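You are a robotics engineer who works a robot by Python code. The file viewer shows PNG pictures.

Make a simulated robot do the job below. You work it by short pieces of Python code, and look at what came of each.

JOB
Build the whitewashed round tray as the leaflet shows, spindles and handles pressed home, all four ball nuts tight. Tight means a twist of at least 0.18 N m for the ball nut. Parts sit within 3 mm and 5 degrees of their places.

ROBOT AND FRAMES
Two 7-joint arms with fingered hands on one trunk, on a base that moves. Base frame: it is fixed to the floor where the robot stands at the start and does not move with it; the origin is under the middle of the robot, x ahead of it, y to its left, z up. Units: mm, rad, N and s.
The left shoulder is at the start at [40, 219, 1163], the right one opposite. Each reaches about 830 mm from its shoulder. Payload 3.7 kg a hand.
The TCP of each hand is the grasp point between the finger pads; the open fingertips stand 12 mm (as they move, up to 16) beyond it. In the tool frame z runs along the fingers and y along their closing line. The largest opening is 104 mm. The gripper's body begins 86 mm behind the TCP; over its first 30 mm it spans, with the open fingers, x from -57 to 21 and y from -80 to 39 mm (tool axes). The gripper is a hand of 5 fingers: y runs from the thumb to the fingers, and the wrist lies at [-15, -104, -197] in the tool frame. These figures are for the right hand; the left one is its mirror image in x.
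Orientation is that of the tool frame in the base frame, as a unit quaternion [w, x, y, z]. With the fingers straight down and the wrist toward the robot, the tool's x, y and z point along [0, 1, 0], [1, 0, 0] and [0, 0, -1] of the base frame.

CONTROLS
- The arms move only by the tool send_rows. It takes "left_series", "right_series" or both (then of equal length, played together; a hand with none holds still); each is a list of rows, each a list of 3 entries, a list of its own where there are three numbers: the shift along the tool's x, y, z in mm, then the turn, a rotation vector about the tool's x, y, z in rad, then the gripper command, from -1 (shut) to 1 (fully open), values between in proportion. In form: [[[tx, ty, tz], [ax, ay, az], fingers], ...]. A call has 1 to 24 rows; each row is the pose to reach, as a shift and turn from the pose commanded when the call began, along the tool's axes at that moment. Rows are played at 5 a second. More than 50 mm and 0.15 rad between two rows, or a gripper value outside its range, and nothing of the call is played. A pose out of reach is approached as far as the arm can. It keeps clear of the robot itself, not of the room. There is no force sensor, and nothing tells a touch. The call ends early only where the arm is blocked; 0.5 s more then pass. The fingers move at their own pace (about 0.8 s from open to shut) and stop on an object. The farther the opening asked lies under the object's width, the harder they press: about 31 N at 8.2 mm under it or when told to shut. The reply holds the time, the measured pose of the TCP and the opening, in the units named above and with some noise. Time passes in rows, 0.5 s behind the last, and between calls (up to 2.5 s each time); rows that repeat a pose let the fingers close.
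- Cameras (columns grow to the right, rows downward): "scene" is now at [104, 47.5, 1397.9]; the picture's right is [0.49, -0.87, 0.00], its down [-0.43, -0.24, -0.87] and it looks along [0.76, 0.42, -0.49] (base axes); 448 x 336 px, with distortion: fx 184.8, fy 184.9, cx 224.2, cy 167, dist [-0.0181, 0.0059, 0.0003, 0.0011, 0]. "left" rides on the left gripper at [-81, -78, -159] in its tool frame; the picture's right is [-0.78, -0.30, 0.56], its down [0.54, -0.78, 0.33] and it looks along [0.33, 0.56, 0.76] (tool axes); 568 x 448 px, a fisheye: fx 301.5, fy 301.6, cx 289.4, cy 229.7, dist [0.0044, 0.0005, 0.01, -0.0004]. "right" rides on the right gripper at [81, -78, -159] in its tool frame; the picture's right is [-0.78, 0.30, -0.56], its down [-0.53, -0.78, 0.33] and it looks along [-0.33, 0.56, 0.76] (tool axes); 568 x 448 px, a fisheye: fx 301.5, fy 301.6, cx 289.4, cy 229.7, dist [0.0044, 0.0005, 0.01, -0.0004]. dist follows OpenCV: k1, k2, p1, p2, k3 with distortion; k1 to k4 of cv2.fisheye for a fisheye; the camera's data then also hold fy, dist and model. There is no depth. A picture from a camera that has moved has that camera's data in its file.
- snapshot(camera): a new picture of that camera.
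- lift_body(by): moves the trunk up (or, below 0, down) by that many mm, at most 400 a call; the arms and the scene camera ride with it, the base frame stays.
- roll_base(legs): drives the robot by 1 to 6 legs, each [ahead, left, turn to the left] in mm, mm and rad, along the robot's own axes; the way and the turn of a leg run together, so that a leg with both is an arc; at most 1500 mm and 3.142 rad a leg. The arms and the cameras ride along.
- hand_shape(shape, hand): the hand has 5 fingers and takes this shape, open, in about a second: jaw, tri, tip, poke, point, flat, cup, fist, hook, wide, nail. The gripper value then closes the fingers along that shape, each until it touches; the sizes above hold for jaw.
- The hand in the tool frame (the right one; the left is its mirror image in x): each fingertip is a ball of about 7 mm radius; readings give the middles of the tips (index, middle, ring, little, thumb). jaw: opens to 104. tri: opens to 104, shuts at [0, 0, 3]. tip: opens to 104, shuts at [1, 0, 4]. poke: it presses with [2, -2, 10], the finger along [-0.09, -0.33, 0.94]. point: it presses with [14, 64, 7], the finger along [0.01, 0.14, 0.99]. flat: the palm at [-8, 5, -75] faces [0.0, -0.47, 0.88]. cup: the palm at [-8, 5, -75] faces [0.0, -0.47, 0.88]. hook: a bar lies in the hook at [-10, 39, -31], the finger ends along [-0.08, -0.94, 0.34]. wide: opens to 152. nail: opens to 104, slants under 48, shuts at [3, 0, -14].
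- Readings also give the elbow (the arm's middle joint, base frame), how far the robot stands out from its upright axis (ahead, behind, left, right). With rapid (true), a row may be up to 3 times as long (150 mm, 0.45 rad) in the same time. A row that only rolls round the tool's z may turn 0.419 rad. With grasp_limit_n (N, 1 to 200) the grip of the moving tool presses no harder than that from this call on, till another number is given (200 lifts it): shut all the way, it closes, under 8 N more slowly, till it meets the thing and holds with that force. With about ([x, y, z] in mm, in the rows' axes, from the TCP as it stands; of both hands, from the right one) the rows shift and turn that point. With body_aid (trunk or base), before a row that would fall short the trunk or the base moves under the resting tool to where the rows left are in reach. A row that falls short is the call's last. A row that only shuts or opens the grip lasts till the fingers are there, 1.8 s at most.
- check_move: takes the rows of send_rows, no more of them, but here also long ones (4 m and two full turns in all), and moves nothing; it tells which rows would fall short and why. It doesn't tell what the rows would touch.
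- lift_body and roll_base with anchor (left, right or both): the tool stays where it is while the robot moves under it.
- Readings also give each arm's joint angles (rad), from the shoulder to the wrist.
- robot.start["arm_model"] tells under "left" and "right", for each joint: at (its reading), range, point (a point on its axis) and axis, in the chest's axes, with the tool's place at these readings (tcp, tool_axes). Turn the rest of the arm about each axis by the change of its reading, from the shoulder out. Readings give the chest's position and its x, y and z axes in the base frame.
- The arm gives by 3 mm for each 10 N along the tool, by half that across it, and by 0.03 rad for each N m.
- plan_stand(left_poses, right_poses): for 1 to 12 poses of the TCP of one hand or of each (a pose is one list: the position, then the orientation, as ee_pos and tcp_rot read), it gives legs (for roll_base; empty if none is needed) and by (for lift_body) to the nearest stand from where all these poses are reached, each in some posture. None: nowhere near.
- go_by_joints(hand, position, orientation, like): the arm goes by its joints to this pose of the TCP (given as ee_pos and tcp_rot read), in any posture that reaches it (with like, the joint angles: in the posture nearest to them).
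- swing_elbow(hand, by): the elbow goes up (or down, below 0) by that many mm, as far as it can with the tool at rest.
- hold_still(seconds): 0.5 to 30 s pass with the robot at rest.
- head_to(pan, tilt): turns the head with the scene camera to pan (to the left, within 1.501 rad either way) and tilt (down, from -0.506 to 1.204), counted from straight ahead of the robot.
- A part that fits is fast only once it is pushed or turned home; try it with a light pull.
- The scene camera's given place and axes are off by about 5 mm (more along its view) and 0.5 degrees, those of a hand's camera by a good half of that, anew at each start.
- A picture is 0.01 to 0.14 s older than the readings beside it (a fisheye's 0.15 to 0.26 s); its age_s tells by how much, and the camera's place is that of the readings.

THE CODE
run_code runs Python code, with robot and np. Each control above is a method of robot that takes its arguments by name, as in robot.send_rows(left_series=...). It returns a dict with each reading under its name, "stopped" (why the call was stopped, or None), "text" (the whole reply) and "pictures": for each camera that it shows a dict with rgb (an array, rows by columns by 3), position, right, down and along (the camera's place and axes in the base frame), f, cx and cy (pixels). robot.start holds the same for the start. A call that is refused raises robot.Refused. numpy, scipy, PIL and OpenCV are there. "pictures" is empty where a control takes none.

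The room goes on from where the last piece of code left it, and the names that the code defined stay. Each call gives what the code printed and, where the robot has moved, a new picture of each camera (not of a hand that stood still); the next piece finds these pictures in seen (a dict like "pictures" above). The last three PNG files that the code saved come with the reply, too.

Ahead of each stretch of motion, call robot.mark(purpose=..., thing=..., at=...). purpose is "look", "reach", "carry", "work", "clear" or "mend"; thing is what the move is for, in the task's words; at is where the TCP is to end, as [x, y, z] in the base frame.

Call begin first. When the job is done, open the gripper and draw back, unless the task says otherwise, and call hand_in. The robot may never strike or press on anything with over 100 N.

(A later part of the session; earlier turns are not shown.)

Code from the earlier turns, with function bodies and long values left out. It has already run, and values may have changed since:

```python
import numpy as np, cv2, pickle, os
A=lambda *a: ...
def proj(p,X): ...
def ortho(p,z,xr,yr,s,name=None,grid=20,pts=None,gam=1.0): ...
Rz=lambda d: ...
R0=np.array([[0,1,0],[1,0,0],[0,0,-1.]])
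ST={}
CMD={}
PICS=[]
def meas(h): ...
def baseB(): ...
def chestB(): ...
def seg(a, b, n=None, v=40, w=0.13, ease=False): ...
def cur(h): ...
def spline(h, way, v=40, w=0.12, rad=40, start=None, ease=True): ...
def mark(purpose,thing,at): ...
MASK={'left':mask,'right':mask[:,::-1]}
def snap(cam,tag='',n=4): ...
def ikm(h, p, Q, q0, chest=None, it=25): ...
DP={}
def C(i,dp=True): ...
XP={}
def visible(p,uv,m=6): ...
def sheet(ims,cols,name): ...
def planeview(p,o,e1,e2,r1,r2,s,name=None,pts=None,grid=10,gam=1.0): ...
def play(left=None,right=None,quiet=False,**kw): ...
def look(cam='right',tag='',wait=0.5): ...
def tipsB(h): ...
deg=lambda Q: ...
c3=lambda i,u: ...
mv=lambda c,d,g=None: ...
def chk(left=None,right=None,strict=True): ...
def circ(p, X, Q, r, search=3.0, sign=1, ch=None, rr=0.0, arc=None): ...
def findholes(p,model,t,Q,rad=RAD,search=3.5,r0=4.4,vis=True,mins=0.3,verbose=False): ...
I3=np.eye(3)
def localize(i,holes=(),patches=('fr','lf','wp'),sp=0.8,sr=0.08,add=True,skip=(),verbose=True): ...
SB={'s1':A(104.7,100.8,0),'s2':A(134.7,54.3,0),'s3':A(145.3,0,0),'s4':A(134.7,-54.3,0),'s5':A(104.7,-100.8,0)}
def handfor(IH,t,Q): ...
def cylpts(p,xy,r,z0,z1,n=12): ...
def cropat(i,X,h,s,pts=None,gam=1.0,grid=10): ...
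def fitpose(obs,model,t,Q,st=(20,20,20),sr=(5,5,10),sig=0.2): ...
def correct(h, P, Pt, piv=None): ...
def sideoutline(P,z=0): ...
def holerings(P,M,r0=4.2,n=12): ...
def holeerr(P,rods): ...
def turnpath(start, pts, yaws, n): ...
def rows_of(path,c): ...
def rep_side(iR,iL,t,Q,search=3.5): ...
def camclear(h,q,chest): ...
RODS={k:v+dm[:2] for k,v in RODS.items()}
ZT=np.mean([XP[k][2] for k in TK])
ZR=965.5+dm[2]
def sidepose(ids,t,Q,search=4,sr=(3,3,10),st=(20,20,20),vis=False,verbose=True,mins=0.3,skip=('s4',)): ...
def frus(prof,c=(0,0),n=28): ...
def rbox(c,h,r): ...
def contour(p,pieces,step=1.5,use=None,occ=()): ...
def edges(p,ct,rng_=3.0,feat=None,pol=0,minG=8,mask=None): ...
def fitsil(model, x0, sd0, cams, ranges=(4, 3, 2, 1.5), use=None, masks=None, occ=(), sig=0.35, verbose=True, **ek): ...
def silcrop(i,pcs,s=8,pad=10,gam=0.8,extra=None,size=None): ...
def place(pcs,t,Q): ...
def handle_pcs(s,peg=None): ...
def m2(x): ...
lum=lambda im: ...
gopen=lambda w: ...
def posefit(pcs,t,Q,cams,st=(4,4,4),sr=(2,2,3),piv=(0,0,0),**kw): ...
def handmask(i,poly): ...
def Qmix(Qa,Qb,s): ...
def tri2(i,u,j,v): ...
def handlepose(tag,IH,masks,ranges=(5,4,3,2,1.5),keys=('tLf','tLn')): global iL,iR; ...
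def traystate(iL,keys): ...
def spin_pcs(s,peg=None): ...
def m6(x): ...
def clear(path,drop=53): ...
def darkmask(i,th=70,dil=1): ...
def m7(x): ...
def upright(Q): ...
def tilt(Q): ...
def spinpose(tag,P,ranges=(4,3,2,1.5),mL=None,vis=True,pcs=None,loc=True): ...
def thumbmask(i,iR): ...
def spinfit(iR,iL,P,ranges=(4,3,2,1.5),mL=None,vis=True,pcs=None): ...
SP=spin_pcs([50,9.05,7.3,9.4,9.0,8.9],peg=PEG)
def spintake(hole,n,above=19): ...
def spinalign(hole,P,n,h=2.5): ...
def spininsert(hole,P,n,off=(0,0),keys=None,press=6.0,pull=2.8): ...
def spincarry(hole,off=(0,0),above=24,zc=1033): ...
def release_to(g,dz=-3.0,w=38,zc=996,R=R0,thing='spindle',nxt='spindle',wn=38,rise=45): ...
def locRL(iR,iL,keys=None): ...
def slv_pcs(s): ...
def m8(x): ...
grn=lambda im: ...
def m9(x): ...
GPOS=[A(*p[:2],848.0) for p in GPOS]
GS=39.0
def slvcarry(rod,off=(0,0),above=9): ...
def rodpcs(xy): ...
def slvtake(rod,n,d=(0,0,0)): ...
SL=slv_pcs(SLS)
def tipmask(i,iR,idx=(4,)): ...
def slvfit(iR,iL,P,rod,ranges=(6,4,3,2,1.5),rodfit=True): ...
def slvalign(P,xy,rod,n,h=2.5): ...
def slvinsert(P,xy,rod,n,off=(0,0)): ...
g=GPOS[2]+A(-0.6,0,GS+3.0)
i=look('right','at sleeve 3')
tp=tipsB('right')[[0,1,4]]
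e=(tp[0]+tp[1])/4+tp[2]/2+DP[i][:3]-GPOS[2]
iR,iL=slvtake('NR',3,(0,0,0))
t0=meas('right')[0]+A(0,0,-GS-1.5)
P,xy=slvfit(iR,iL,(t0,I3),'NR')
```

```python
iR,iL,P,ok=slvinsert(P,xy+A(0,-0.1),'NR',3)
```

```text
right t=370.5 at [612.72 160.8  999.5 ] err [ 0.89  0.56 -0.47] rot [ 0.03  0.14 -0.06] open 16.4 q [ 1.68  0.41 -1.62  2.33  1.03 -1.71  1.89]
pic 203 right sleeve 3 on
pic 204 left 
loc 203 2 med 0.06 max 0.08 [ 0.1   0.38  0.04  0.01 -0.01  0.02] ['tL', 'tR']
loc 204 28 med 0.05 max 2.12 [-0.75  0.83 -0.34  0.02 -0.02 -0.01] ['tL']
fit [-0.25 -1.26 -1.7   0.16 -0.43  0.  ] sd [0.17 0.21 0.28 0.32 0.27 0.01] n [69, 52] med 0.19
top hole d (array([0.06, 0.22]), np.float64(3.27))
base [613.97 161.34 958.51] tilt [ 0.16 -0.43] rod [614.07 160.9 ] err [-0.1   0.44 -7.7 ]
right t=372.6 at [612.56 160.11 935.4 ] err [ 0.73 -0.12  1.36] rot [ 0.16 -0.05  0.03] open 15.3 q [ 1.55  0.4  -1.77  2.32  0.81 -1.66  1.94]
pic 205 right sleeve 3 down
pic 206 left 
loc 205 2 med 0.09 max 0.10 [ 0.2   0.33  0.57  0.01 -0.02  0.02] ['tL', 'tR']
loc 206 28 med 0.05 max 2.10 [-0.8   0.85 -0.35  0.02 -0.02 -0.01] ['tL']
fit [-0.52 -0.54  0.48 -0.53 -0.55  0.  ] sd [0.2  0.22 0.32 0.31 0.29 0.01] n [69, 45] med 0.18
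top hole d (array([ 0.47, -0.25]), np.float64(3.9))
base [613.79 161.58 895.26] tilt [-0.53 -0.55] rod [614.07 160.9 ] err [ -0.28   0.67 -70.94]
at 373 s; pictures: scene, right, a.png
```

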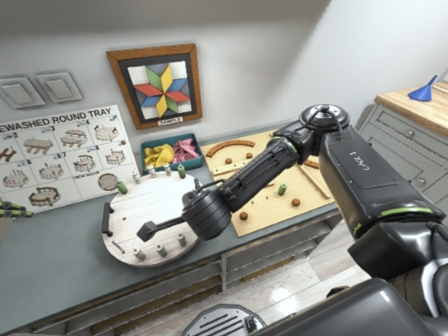

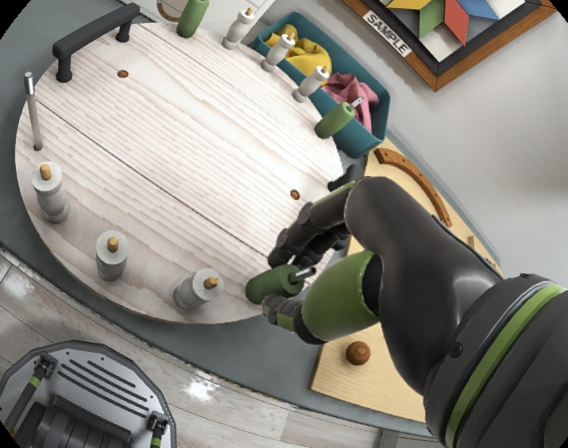

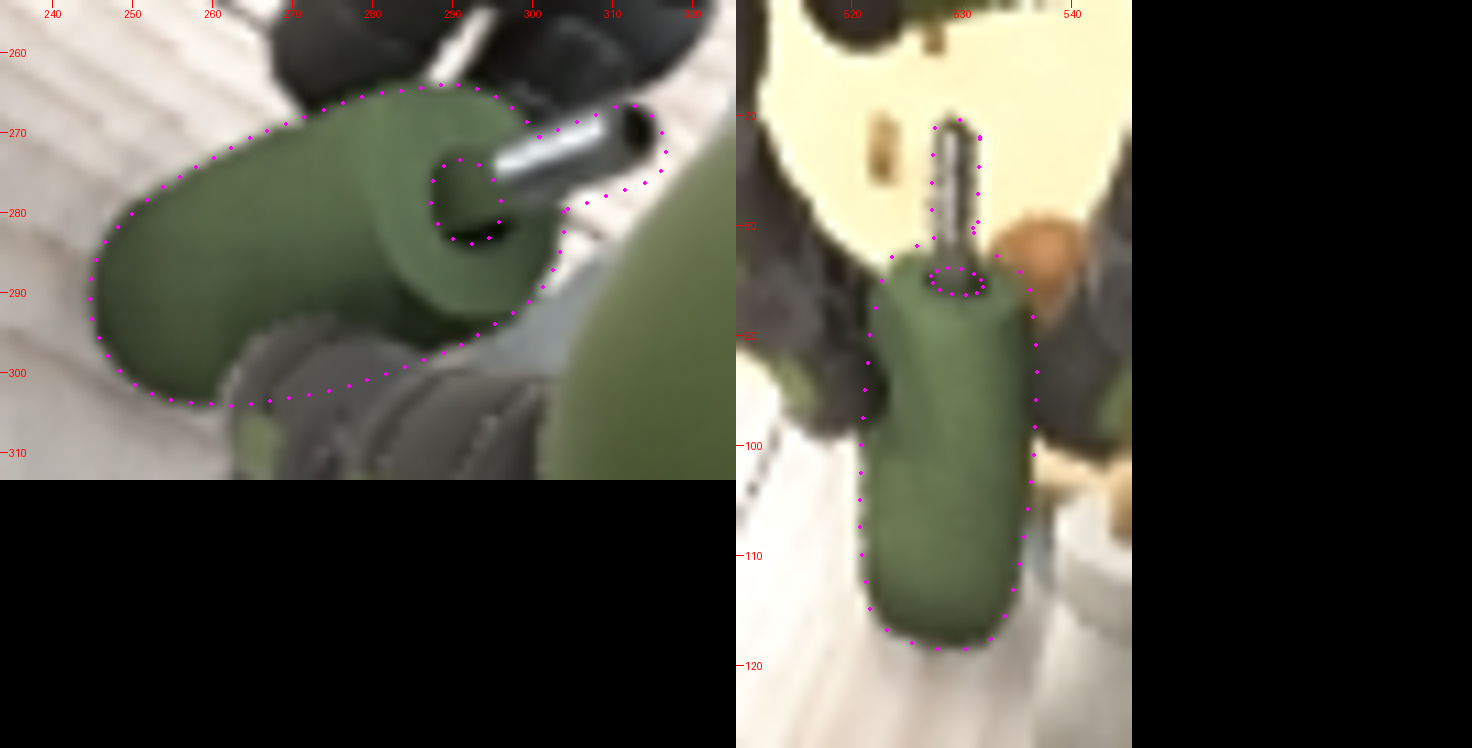

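```python
g=GPOS[3]+A(-0.6,0,GS+3.0)
release_to(g,dz=0,w=42,thing='green sleeve',nxt='green sleeve',wn=42,rise=52,zc=998)
i=look('right','at sleeve 4'); tp=tipsB('right')[[0,1,4]]; print(tp)
localize(i,['tR','a1','a2','a3','a4','a5'],patches=())
silcrop(i,place(SL,GPOS[3],I3),size=600,pad=40).save('b.png')
e=(tp[0]+tp[1])/4+tp[2]/2+DP.get(i,np.zeros(6))[:3]-GPOS[3]; print(e)
assert np.abs(e[:2]).max()<2.5
iR,iL=slvtake('NL',4,(0,0,0))
locRL(iR,iL)
t0=meas('right')[0]+A(0,0,-GS-1.5)
P,xy=slvfit(iR,iL,(t0,I3),'NL')
```

```text
FL 293 zbot 943; FR 209 zbot 984; NL 202 zbot 943; NR 2 zbot 943; handle 980.0
right t=377.9 at [ 660.43 -161.4   889.6 ] err [ 0.19 -0.78 -0.4 ] rot [-0.06  0.09  0.03] open 41.8 q [ 1.41  1.5  -1.78  2.17  0.78 -0.83  1.  ]
pic 207 right at sleeve 4
[[ 688.8  -152.21  885.44]
 [ 687.81 -169.81  886.57]
 [ 631.21 -162.24  886.75]]
loc 207 5 med 0.13 max 0.27 [-0.36 -0.21  0.09  0.01  0.01 -0.02] ['a1', 'a2', 'a3', 'a4', 'a5']
[-1.43 -1.22 38.47]
16.2 [[8.4, 16.1, 4.2], [-8.8, 16.9, 3.7], [-25.2, -6.8, -60.6], [-35.4, -7.2, -66.6], [0.0, -14.7, 3.1]] [ 660.72 -161.19  890.1 ]
FL 209 zbot 983; FR 191 zbot 988; NL 1 zbot 974; NR 17 zbot 988; handle 988.0
right t=385.3 at [ 613.55  365.82 1015.4 ] err [ 0.48  3.32 -0.81] rot [ 0.09  0.06 -0.06] open 17.0 q [ 1.75 -0.24 -1.6   1.7   1.13 -1.7   1.92]
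pic 208 right sleeve 4 over NL
pic 209 left 
17.0 [[9.0, 14.9, 3.0], [-8.1, 14.2, 4.0], [-25.2, -3.8, -65.0], [-36.1, -5.7, -69.6], [1.2, -15.7, 2.8]]
loc 208 13 med 0.10 max 1.44 [-0.39  0.43  0.45 -0.07 -0.02  0.04] ['tL']
loc 209 28 med 0.04 max 2.13 [-0.68  0.89 -0.34  0.02 -0.03 -0.02] ['tL']
fit [ 2.84 -0.85 -0.53  0.01  1.34  0.  ] sd [0.15 0.19 0.24 0.28 0.26 0.01] n [68, 74] med 0.25
top hole d (array([ 0.18, -0.2 ]), np.float64(3.4))
fit [614.17 363.52] sd [0.13 0.21] n [47, 68] med 0.15
base [615.44 365.2  974.08] tilt [0.01 1.34] rod [614.17 363.52] err [1.27 1.69 7.87]
at 386 s; pictures: scene, right, b.png, a.png
```

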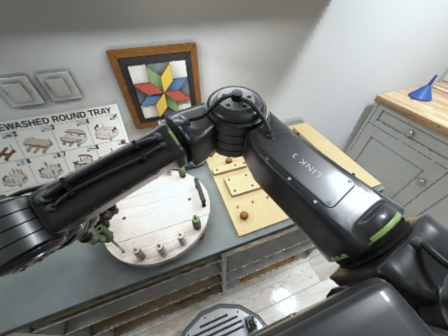

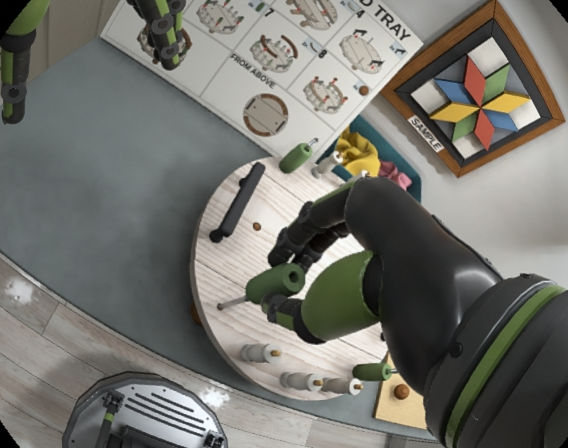

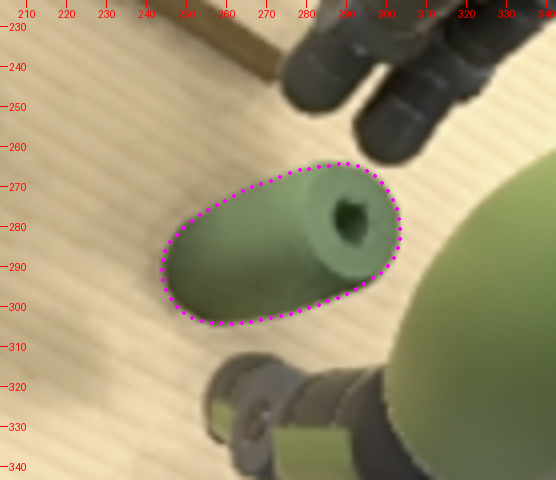

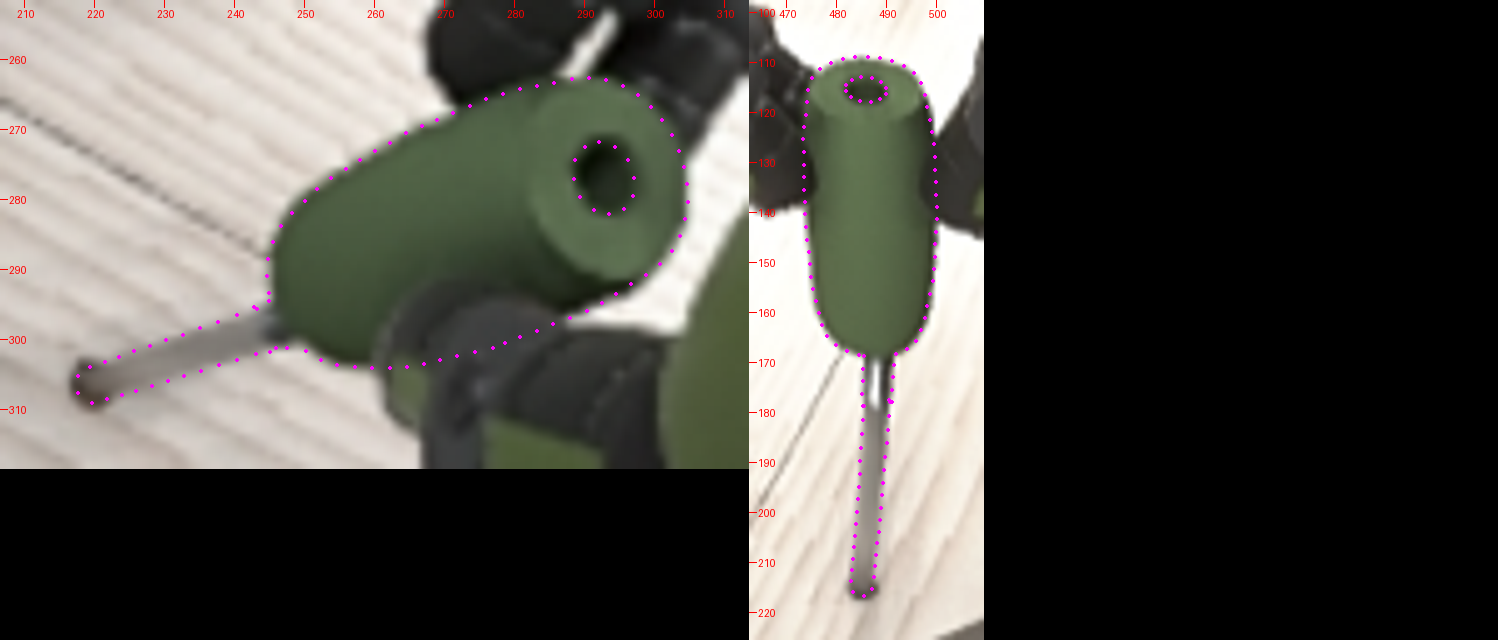

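```python
P=(P[0]+A(0,-0.8,0),P[1])
iR,iL,P,xy=slvalign(P,xy,'NL',4)
```

```text
right t=386.4 at [ 611.28  363.26 1008.7 ] err [ 0.46  1.64 -2.07] rot [-0.19 -0.19  0.03] open 17.0 q [ 1.75 -0.24 -1.62  1.72  1.1  -1.71  1.94]
pic 210 right sleeve 4 at NL
pic 211 left 
17.0 [[9.0, 14.9, 3.0], [-8.1, 14.2, 4.0], [-25.2, -3.8, -65.0], [-36.1, -5.7, -69.6], [1.2, -15.7, 2.8]]
loc 210 14 med 0.10 max 0.26 [-0.84 -0.17  0.69 -0.04 -0.02 -0.01] ['tL']
loc 211 28 med 0.04 max 2.11 [-0.82  0.93 -0.34  0.01 -0.02 -0.01] ['tL']
fit [-0.08 -0.41  0.67 -0.02  0.04  0.  ] sd [0.15 0.19 0.24 0.28 0.27 0.01] n [69, 73] med 0.27
top hole d (array([ 0.21, -0.18]), np.float64(3.39))
fit [614.1  363.66] sd [0.12 0.19] n [43, 65] med 0.13
base [614.06 363.1  969.38] tilt [-0.02  0.04] rod [614.1  363.66] err [-0.03 -0.56  3.17]
at 387 s; pictures: scene, right, a.png
```

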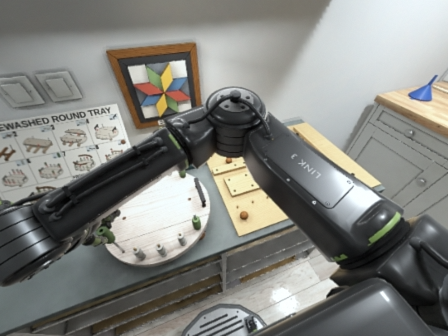

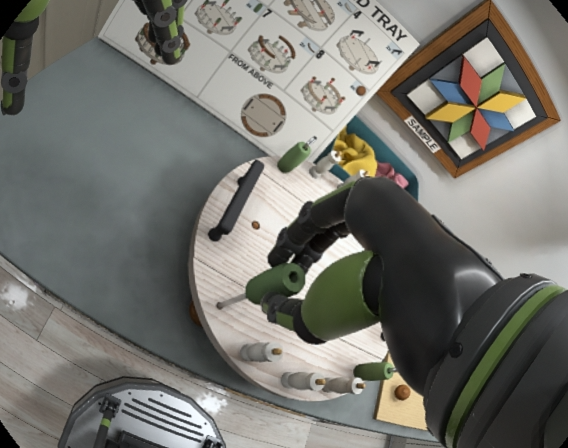

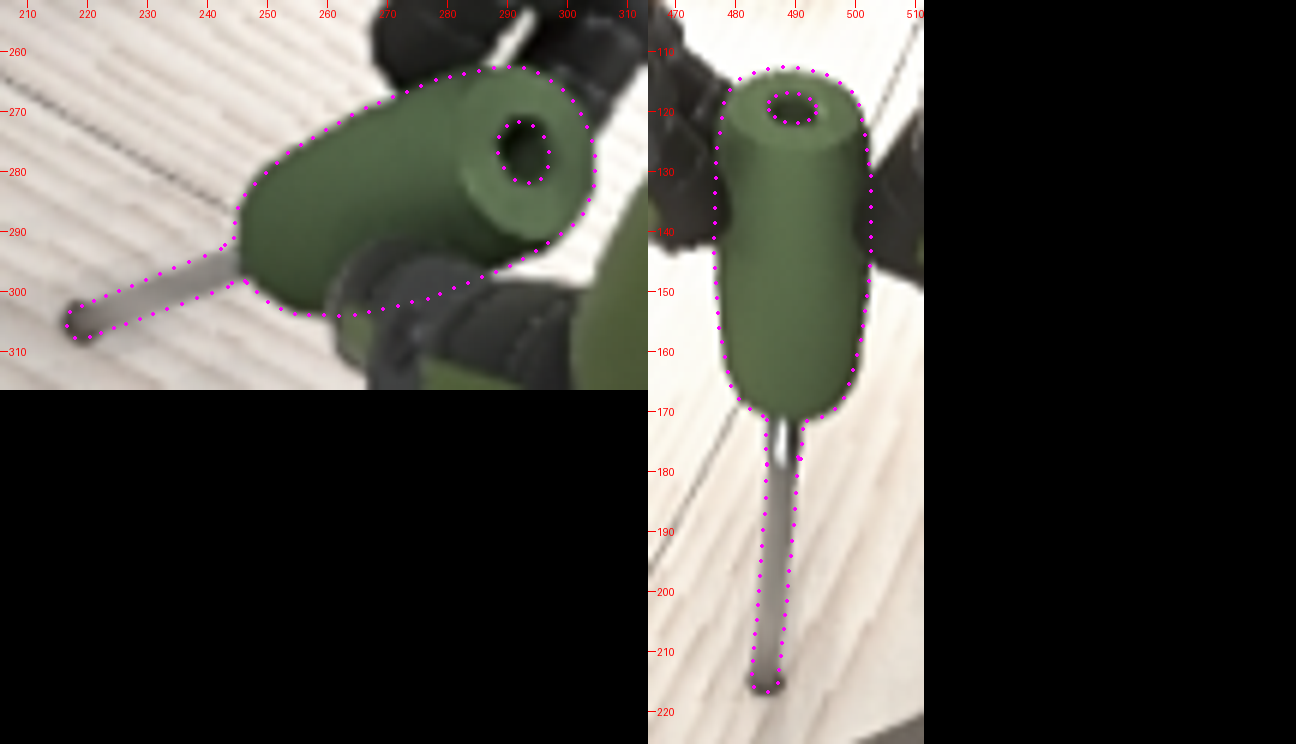

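```python
iR,iL,P,ok=slvinsert(P,xy+A(0,-0.1),'NL',4)
```

```text
right t=388.5 at [ 611.02  363.15 1001.4 ] err [0.19 1.08 0.81] rot [-0.21 -0.15  0.03] open 17.0 q [ 1.73 -0.25 -1.64  1.73  1.09 -1.7   1.96]
pic 212 right sleeve 4 on
pic 213 left 
loc 212 13 med 0.05 max 0.50 [ 0.14  1.73 -0.06  0.04 -0.01  0.  ] ['tL']
loc 213 28 med 0.05 max 2.10 [-0.72  0.84 -0.31  0.02 -0.02 -0.01] ['tL']
fit [-0.45 -1.42 -0.51  0.33 -0.94 -0.  ] sd [0.17 0.2  0.27 0.28 0.27 0.01] n [68, 71] med 0.27
top hole d (array([-0.07, -0.05]), np.float64(3.34))
base [614.31 362.37 959.7 ] tilt [ 0.33 -0.94] rod [614.07 362.5 ] err [ 0.23 -0.13 -6.51]
right t=390.7 at [610.01 362.47 934.  ] err [-0.82  0.4  -0.67] rot [-0.05 -0.18  0.03] open 15.8 q [ 1.44 -0.24 -1.67  1.71  0.81 -1.77  1.91]
pic 214 right sleeve 4 down
pic 215 left 
loc 214 6 med 0.04 max 0.09 [-0.18  0.38 -0.34  0.    0.03  0.03] []
loc 215 28 med 0.05 max 2.16 [-0.69  0.88 -0.37  0.01 -0.02 -0.01] ['tL']
fit [-0.19 -1.25 -0.16 -0.22 -0.57  0.  ] sd [0.22 0.25 0.39 0.29 0.3  0.01] n [64, 51] med 0.27
top hole d (array([ 0.64, -0.53]), np.float64(3.97))
base [614.3  362.15 894.63] tilt [-0.22 -0.57] rod [614.07 362.5 ] err [  0.23  -0.35 -71.58]
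at 391 s; pictures: scene, right, a.png
```

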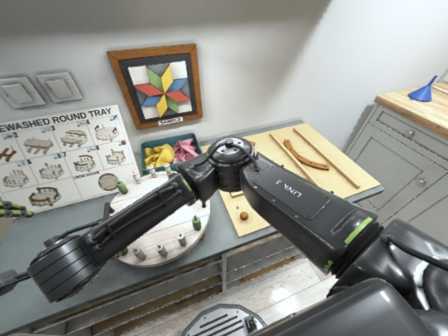

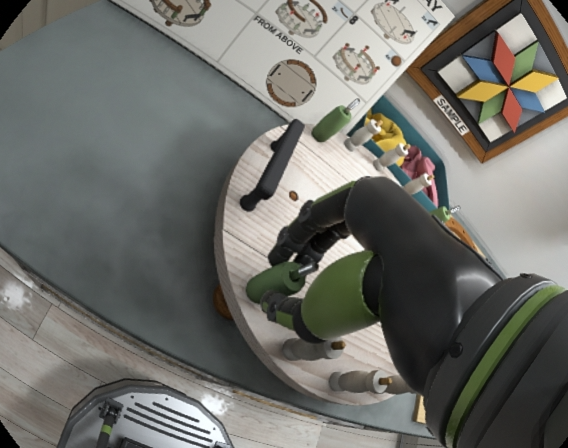

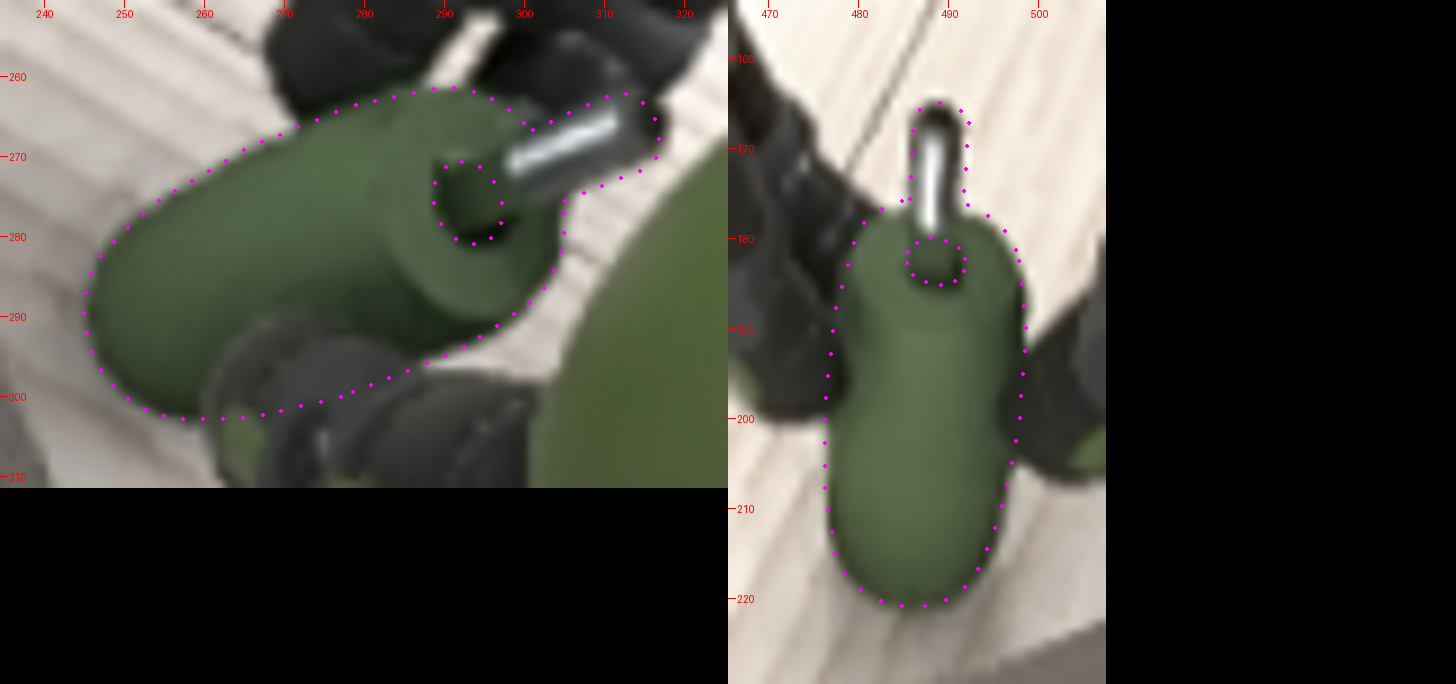

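```python
AH={'h%d'%(k+1):SB['s%d'%(k+1)]-A(145.3,0,0) for k in range(5)}   # arc frame: origin = middle hole on the top face, x outward
def arc_pcs(s,n=12):
    ri,ro,al,th=s; a=np.radians(np.linspace(-al,al,n+1)); o=[]
    for k in range(n):
        aa=np.linspace(a[k]-(0.01 if k else 0),a[k+1]+(0.01 if k<n-1 else 0),3)
        o.append(np.array([[r*np.cos(t)-145.3,r*np.sin(t),z] for r in(ri,ro) for t in aa for z in(0,-th)]))
    return o
ids=[143,153,163,193,200,207]
ob=[(C(j),findholes(C(j),AH,XP['a3'],I3,r0=3.5,search=2.5,mins=.25)) for j in ids]; print([len(o[1]) for o in ob])
t,Q,em,sd=fitpose(ob,AH,XP['a3'],I3,sr=(.01,.01,3)); print(t,deg(Q),em,sd); ARC1=(t,Q)
print([round(circ(C(153),t+Q@AH[k],I3,3.5,2,rr=2)['r'],2) for k in AH])
x,sd=fitsil(lambda x:place(arc_pcs(x),t,Q),[132.3,158.3,49,14],[2,2,3,2],[C(j) for j in (143,153,207)],ranges=(4,3,2,1.5),masks=[MASK['right']]*3,feat=lambda im:np.sqrt(im[...,1]*255),pol=1,minG=4)
AS=x; AP=arc_pcs(AS)
sheet([silcrop(j,place(AP,t,Q),size=900,pad=10) for j in (143,207)],2,'a.png')
X=A(810,-345,861)
for j,p in enumerate(PICS):
    if p['cam']!='scene':
        u=proj(C(j),np.array([X,X+A(100,0,0),X+A(-100,-50,0)]))
        if visible(p,u,5) and (X-p['position'])@p['along']>0: print(j,p['cam'],p['tag'],round(np.linalg.norm(X-p['position'])),j in DP,end=' | ')
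```

```text
[5, 5, 4, 5, 5, 5]
[994.7  -80.13 860.31] [ 0.   -0.    0.01] 0.32015292803789047 [0.21 0.06 0.14 0.01 0.01 0.08]
[np.float64(3.3), np.float64(3.23), np.float64(3.11), np.float64(2.75), np.float64(2.73)]
fit [132.3  157.88  49.9   11.45] sd [0.27 0.08 0.05 0.19] n [316, 329, 269] med 0.10
1 left start 746 True | 2 right start 714 True | 10 left watch0 957 True | 12 left stand2 1002 True | 17 right wide hover 298 True | 19 right wide hover2 298 False | 20 right  219 True | 21 right mid gripped 204 False | 22 right mid lifted 211 False | 27 left over mid L 347 True | 28 right over mid R 369 True | 30 right ends 287 True | 32 right pressed 252 True | 34 right lift10 255 True | 36 right lift70 303 True | 37 left carry 351 False | 38 right carry 364 False | 51 left over tray 742 True | 55 left far over rods 1001 True | 57 left far at rods 1001 True | 59 left far at rods 1001 True | 61 left far on rods 1001 True | 63 left far low 1001 True | 65 left far done 1001 True | 67 left far stuck 1001 True | 69 left regrip 1001 True | 71 left levelled 1001 True | 73 left edge in 1001 True | 75 left far done 1001 True | 76 right over near 361 True | 79 left near over rods 1001 True | 81 left near over rods 1001 True | 83 left near at rods 1001 True | 85 left near on rods 1001 True | 87 left near low 1002 True | 89 left near done 1001 True | 93 left handle1 over 1001 True | 95 left handle1 at holes 1002 True | 98 left 10N 1001 True | 100 left handle1 at holes 1001 True | 102 left handle1 pushed 1001 True | 103 left press 1001 True | 105 left handle1 pull 1001 True | 107 left handle1 done 1000 True | 109 left handle2 over 1001 True | 111 left handle2 at holes 1001 True | 113 left handle2 pushed 1001 True | 114 left press 1001 False | 116 left handle2 pull 1001 True | 118 left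 handles done 1001 True | 123 left spindle 1 over F2 1001 True | 125 left  1001 True | 127 left spindle 1 at F2 1001 True | 129 left spindle 1 pushed 1001 True | 130 left spindle 1 pressed 1001 True | 132 left spindle 1 pull 1001 True | 134 left spindle 1 done 1000 True | 136 left spindle 2 over F3 1001 True | 138 left spindle 2 at F3 1001 True | 140 left spindle 2 pressed 1002 True | 142 left spindle 2 pull 1001 True | 144 left spindle 2 done 999 True | 146 left spindle 3 over F4 1001 True | 148 left spindle 3 at F4 1001 True | 150 left spindle 3 pressed 1002 True | 152 left spindle 3 pull 1001 True | 154 left spindle 3 done 1001 True | 156 left spindle 4 over N2 1001 True | 158 left spindle 4 at N2 1001 True | 160 left spindle 4 pressed 1001 True | 162 left spindle 4 pull 1002 True | 164 left spindle 4 done 1001 True | 166 left spindle 5 over N3 1000 True | 168 left spindle 5 at N3 1000 True | 170 left spindle 5 pressed 1001 True | 172 left spindle 5 pull 1000 True | 174 left spindle 5 done 1000 True | 176 left spindle 6 over N4 1000 True | 178 left spindle 6 at N4 1001 True | 180 left spindle 6 pressed 1000 True | 182 left spindle 6 pull 1000 True | 184 left spindle 6 done 1000 True | 186 left  1001 True | 188 left  1001 True | 190 left  1001 True | 192 left  1001 True | 195 left  1001 True | 197 left  1001 True | 199 left  1001 True | 202 left  1001 True | 204 left  1000 True | 206 left  1001 True | 209 left  1001 True | 211 left  1001 True | 213 left  1001 True | 215 left  1001 True |
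at 391 s; pictures: a.png
```

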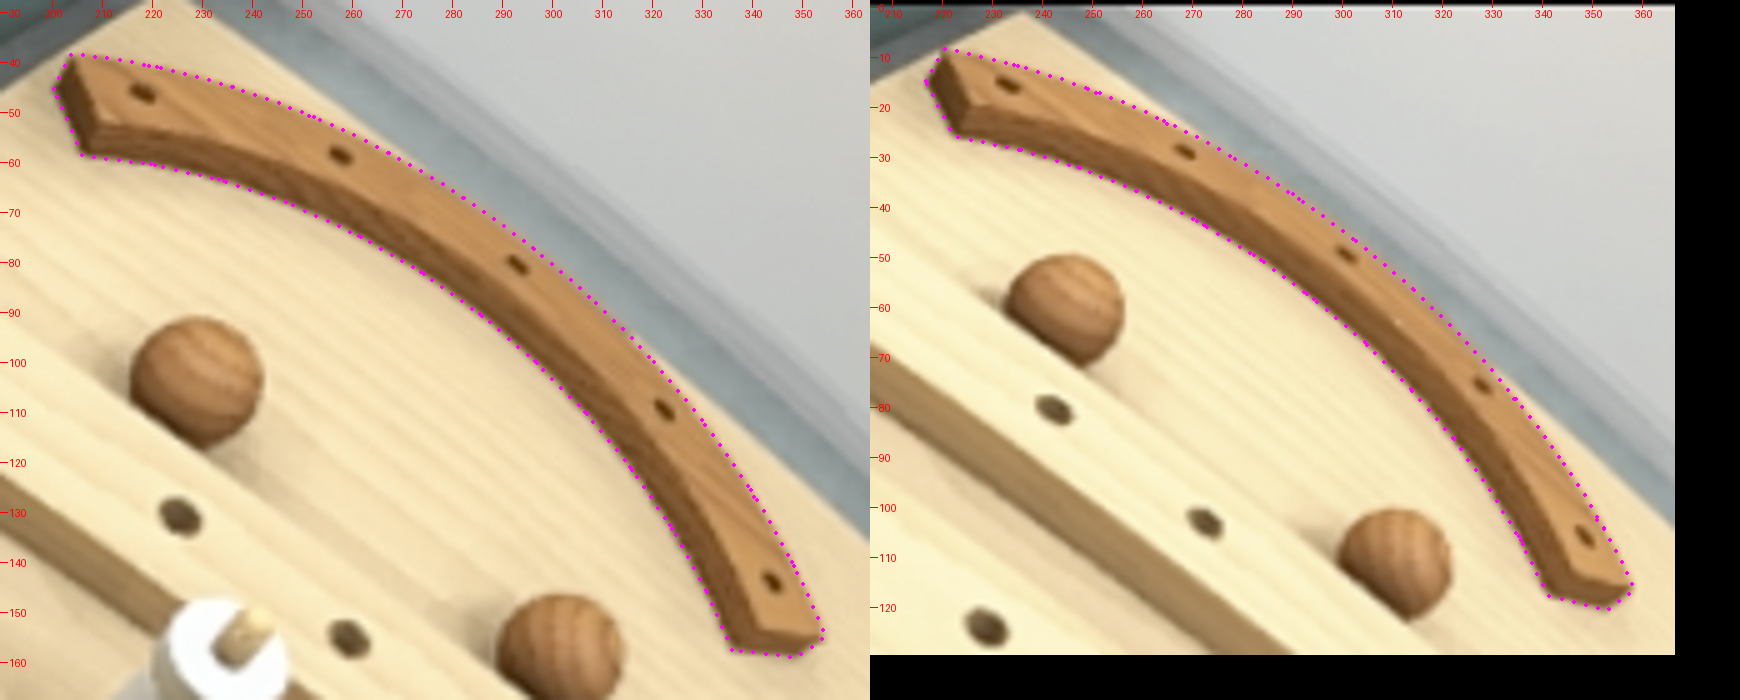

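```python
AS=A(132.3,158.0,49.9,12.0); AP=arc_pcs(AS)
sc=[j for j,p in enumerate(PICS) if p['cam']=='scene']; print([(j,PICS[j]['tag']) for j in sc])
js=snap('scene','arc2')['id']
sheet([ortho(C(j),860.3,(660,960),(-470,-260),2.6) for j in (76,193,js)],3,'a.png')
sheet([ortho(C(j),860.3,(660,960),(-470,-260),2.6) for j in (38,37,194)],3,'b.png')
```

```text
[(0, 'start'), (3, 'stand1'), (9, 'stand1b'), (11, 'stand2'), (16, 'hover mid'), (18, ''), (24, ''), (49, 'mid done'), (119, '')]
at 391 s; pictures: a.png, b.png
```

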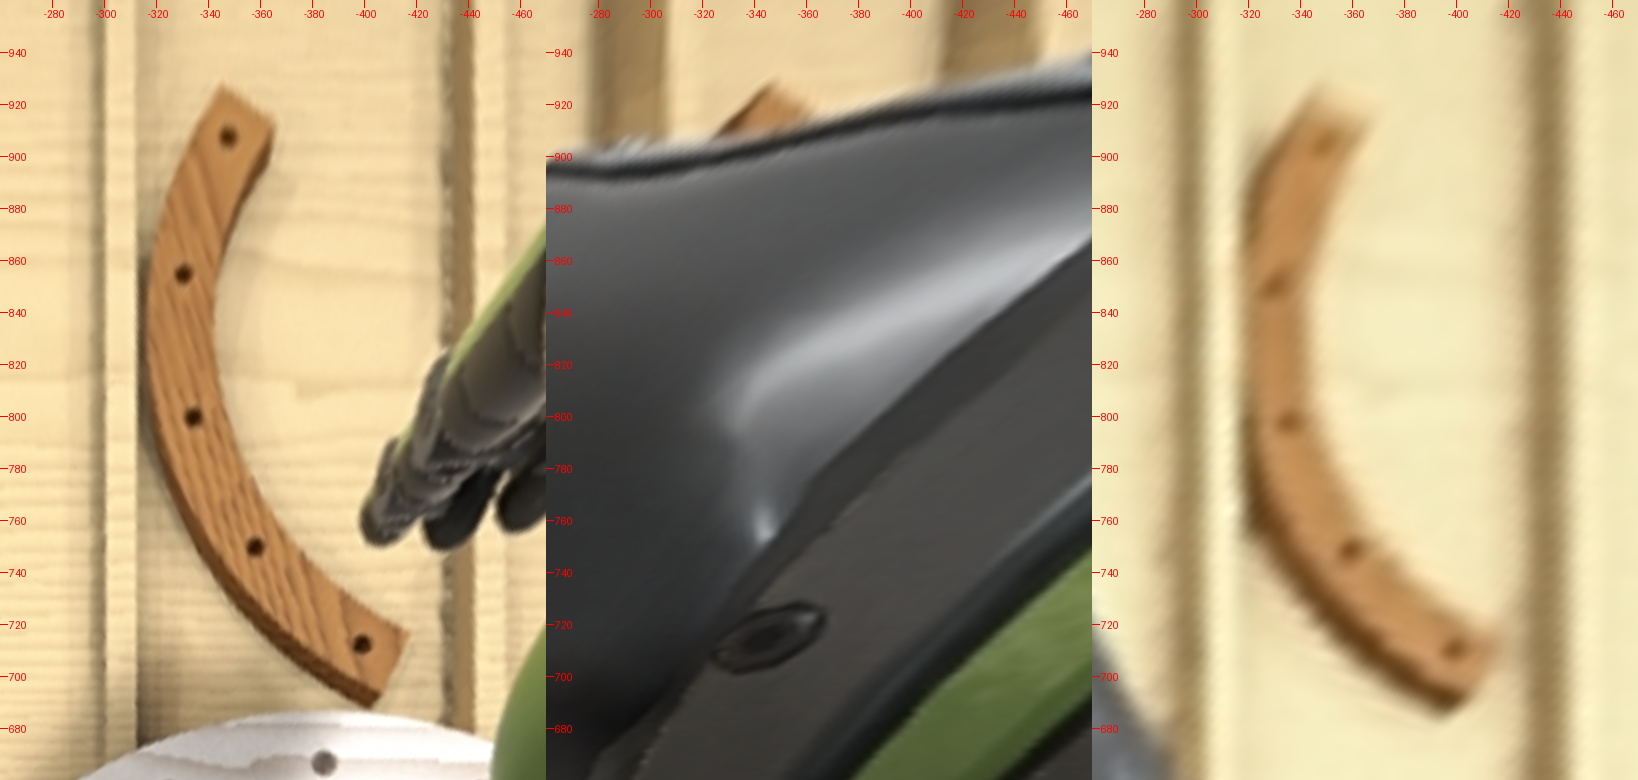

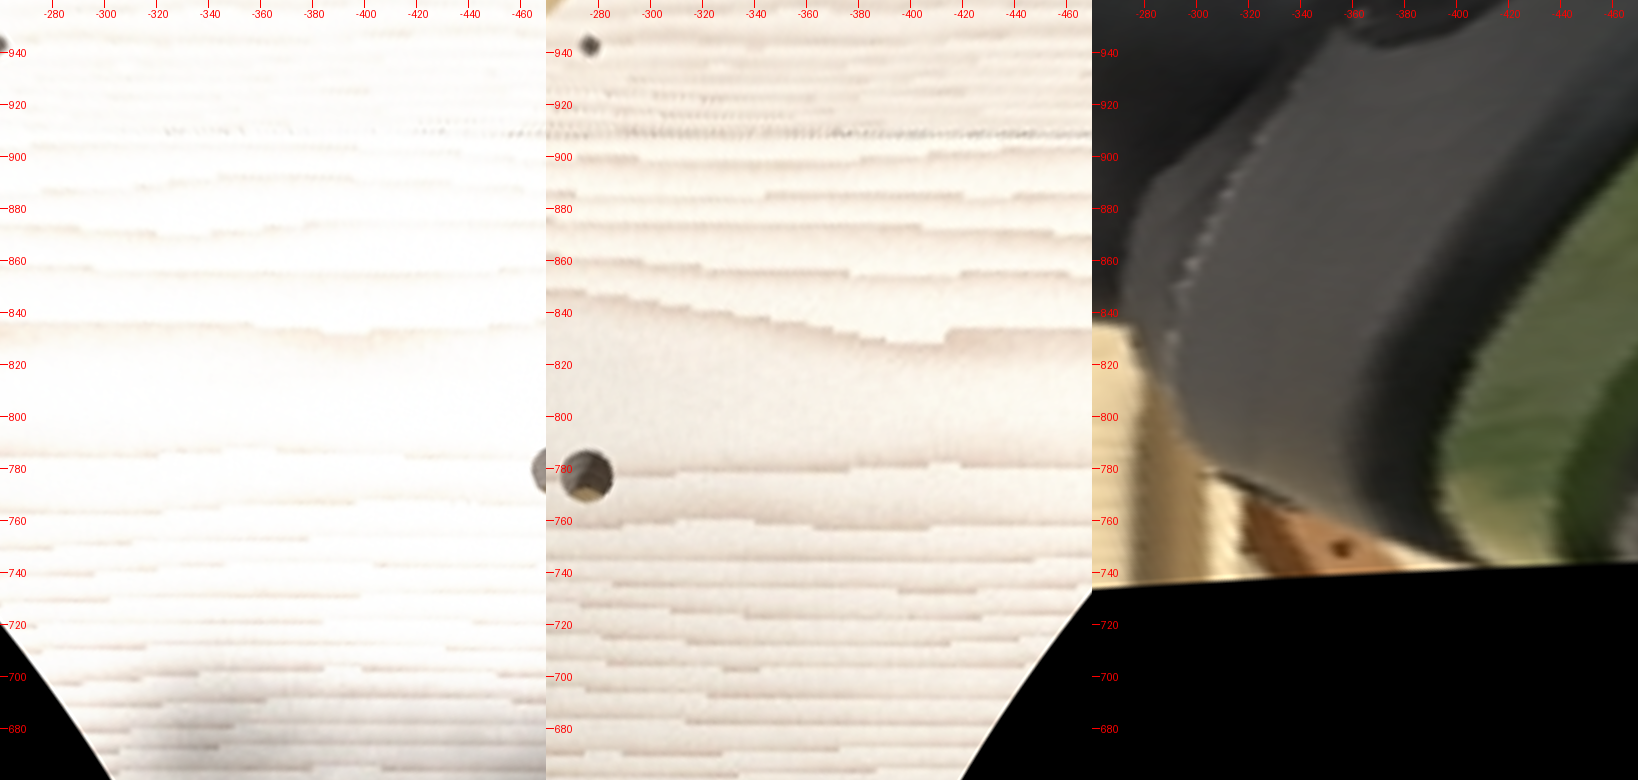

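```python
t2=A(800,-334,860.3); Q2=Rz(104.7)
ob=[(C(76),findholes(C(76),AH,t2,Q2,r0=3.4,search=3,mins=.25))]; print(len(ob[0][1]))
t2,Q2,em,sd=fitpose(ob,AH,t2,Q2,st=(20,20,.01),sr=(.01,.01,3)); print(t2,deg(Q2),em); ARC2=(t2,Q2)
ch=chestB(); q=A(ST['right_joint angles']); print(ch[0],baseB(),ST.keys())
print([ (k,ST[k]) for k in ST if 'stand' in k or 'out' in k])
q0=A(1.5,0.8,-1.6,1.0,1.0,-1.0,0.9)
for dU in (0,15):
  for dz in (0,-50,-100,-140):
    c2=(ch[0]+A(dU,0,dz),ch[1]); qq,ep,er=ikm('right',A(994.7,-80.1,859),R0,q0,c2); print(dU,dz,qq,'%.1f %.1f'%(ep,er))
for dz in (0,-100):
    c2=(ch[0]+A(0,0,dz),ch[1]); qq,ep,er=ikm('right',A(760,-351,859),Rz(-58)@R0,A(1.4,1.2,-1.6,1.7,.9,-.9,1.5),c2); print(dz,qq,'%.1f %.1f'%(ep,er))
for z in (859,960):
    print(chk(right=spline('right',[(A(614,362,1000),R0),(A(900,0,1000),R0),(A(994.7,-80.1,z),R0)]),strict=False))
```

```text
5
[ 799.3  -334.06  860.3 ] [ -0.    -0.   104.83] 0.25616774727901354
[ 253.46  196.52 1187.7 ] (np.float64(252.75310353438672), np.float64(192.72189458838247), np.float64(-0.002519142918809225)) dict_keys(['stopped', 'clock', 'left_ee_pos', 'left_tcp_rot', 'left_opening', 'left_shape', 'left_fingertips', 'left_joint angles', 'left_elbow', 'right_ee_pos', 'right_tcp_rot', 'right_opening', 'right_shape', 'right_fingertips', 'right_joint angles', 'right_elbow', 'trunk travel left (down, up)', 'robot x, y, heading', 'stands out', 'chest position', 'chest axes', 'head pan, tilt', 'arm_model', 'taken', "left joints allow a turn about the tool's z of", "right joints allow a turn about the tool's z of", 'right hand out of reach, approached as far as the arm can', 'left hand out of reach, approached as far as the arm can'])
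[('stands out', [488.0, 326.0, 601.0, 281.0]), ("left joints allow a turn about the tool's z of", [1.745, -3.491]), ("right joints allow a turn about the tool's z of", [0.524, -3.142]), ('right hand out of reach, approached as far as the arm can', 'row 8 (row 8: joint 7 at its end (1 is at the shoulder); short by 15.0 mm and 0.017 rad)'), ('left hand out of reach, approached as far as the arm can', 'row 5 (row 5: joint 1, 2 at its end (1 is at the shoulder); short by 4.0 mm and 0.0 rad)')]
0 0 [ 1.35  0.11 -1.29  0.08  1.41 -0.71 -0.16] 5.9 0.5
0 -50 [ 1.38  0.24 -1.21  0.3   1.2  -0.84  0.04] 0.3 0.0
0 -100 [ 1.45  0.31 -1.23  0.42  1.18 -0.94  0.11] 0.2 0.0
0 -140 [ 1.51  0.31 -1.24  0.44  1.19 -1.01  0.12] 0.2 0.0
15 0 [ 1.28  0.32 -1.24  0.45  1.15 -0.78  0.15] 0.1 0.0
15 -50 [ 1.34  0.39 -1.26  0.6   1.13 -0.89  0.23] 0.1 0.0
15 -100 [ 1.42  0.42 -1.27  0.66  1.15 -0.98  0.26] 0.0 0.0
15 -140 [ 1.49  0.43 -1.28  0.67  1.17 -1.05  0.25] 0.2 0.0
0 [ 1.09  1.19 -1.35  1.42  0.77 -1.17  1.45] 0.2 0.0
-100 [ 1.36  1.26 -1.4   1.51  0.88 -1.35  1.34] 0.2 0.0
check: right hand would fall short: row 19 (row 19: the arm is stretched; short by 4.0 mm and 0.0 rad; the last pose is in reach with the trunk moved by -50.0 mm; with body_aid the robot looks for a place from which the rows are in reach)
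False
check: every row is in reach
True
at 391 s; pictures: scene
```

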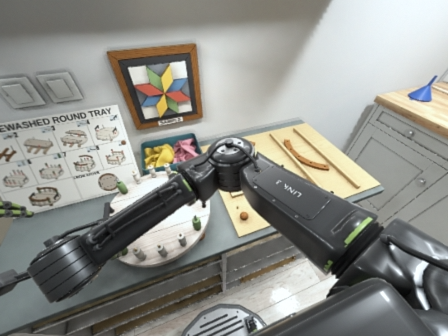

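```python
sheet([ortho(C(j),842.5,(940,1130),(-200,60),2.8,gam=1.2) for j in (153,117)],2,'a.png')
# side view of the hand from the left camera, in the plane of the closing line
j=215; t,Q=PICS[214]['tcp']
j=206; t,Q=PICS[205]['tcp']; a=planeview(C(j),t+A(0,8,0),A(1,0,0),A(0,0,-1),(-80,110),(-130,30),4,gam=0.7)
j=184; t,Q=PICS[183]['tcp']; b=planeview(C(j),t+A(0,8,0),A(1,0,0),A(0,0,-1),(-80,110),(-130,30),4,gam=0.7)
sheet([a,b],2,'b.png')
```

```text
at 391 s; pictures: a.png, b.png
```

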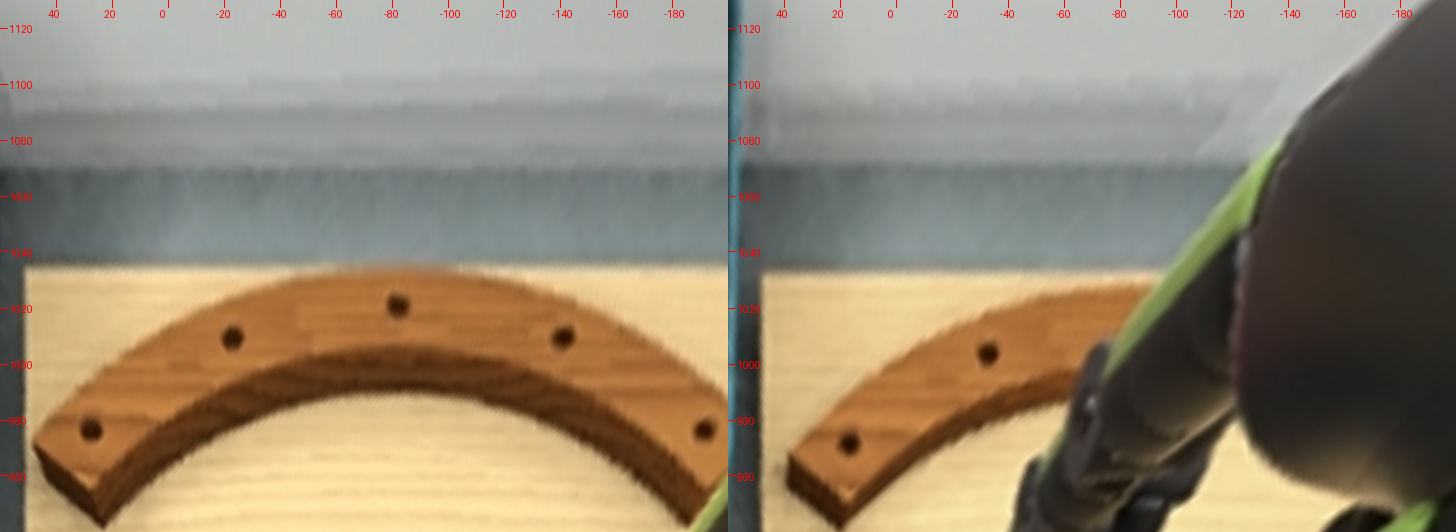

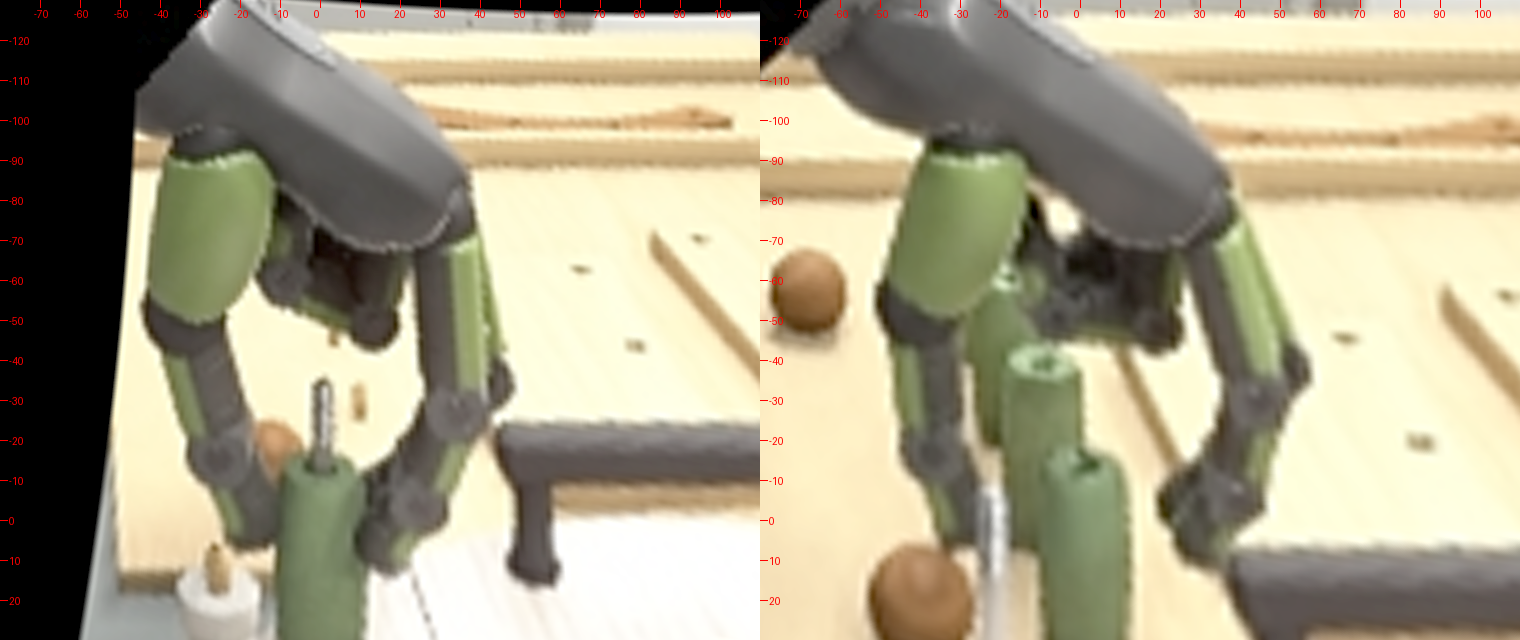

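```python
c=cur('right'); b=(c[0],c[1],gopen(42))
mark('clear','green sleeve',c[0]+A(0,0,50)); play(right=[b],quiet=True)
g=A(994.2,-80.1,945)
path=spline('right',[(c[0]+A(0,0,54),c[1]),(c[0]+A(12,-10,68),Qmix(c[1],R0,.3)),(A(830,70,1000),R0),(A(960,-60,975),R0),(g,R0)],v=42,rad=20)
clear(path,11); chk(right=path); mark('reach','arc rail',g); play(right=path)
i=look('right','over arc 1'); iL=look('left','sleeves done',0)
localize(i,['a1','a2','a3','a4','a5'],patches=()); localize(iL,['tL'],patches=('lf','wp'),add=False)
silcrop(i,place(AP,*ARC1),size=800,pad=20).save('a.png')
pcs=sum([place(SP[:4],XP[k],I3) for k in('N2','N3','N4','F2','F3','F4')],[])+sum([place(SL,A(*RODS[k],ZT),I3)+rodpcs(RODS[k])[1:] for k in RODS],[])
silcrop(iL,pcs,size=1400,pad=15).save('b.png')
```

```text
FL 168 zbot 991; FR 48 zbot 990; NL 2 zbot 953; NR 120 zbot 991; handle 989.0
right t=396.6 at [993.86 -79.66 943.9 ] err [-0.34  0.44 -1.1 ] rot [-0.1   0.35  0.19] open 42.9 q [ 1.46  0.33 -1.41  0.47  1.32 -0.9   0.15]
pic 217 right over arc 1
pic 218 left sleeves done
loc 217 4 med 0.14 max 0.30 [-0.12 -0.38  0.81 -0.03  0.   -0.03] ['a1', 'a2', 'a3', 'a5']
loc 218 28 med 0.05 max 2.07 [-1.08  0.49 -0.09  0.04 -0.06 -0.03] ['tL']
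at 397 s; pictures: scene, right, a.png, b.png
```

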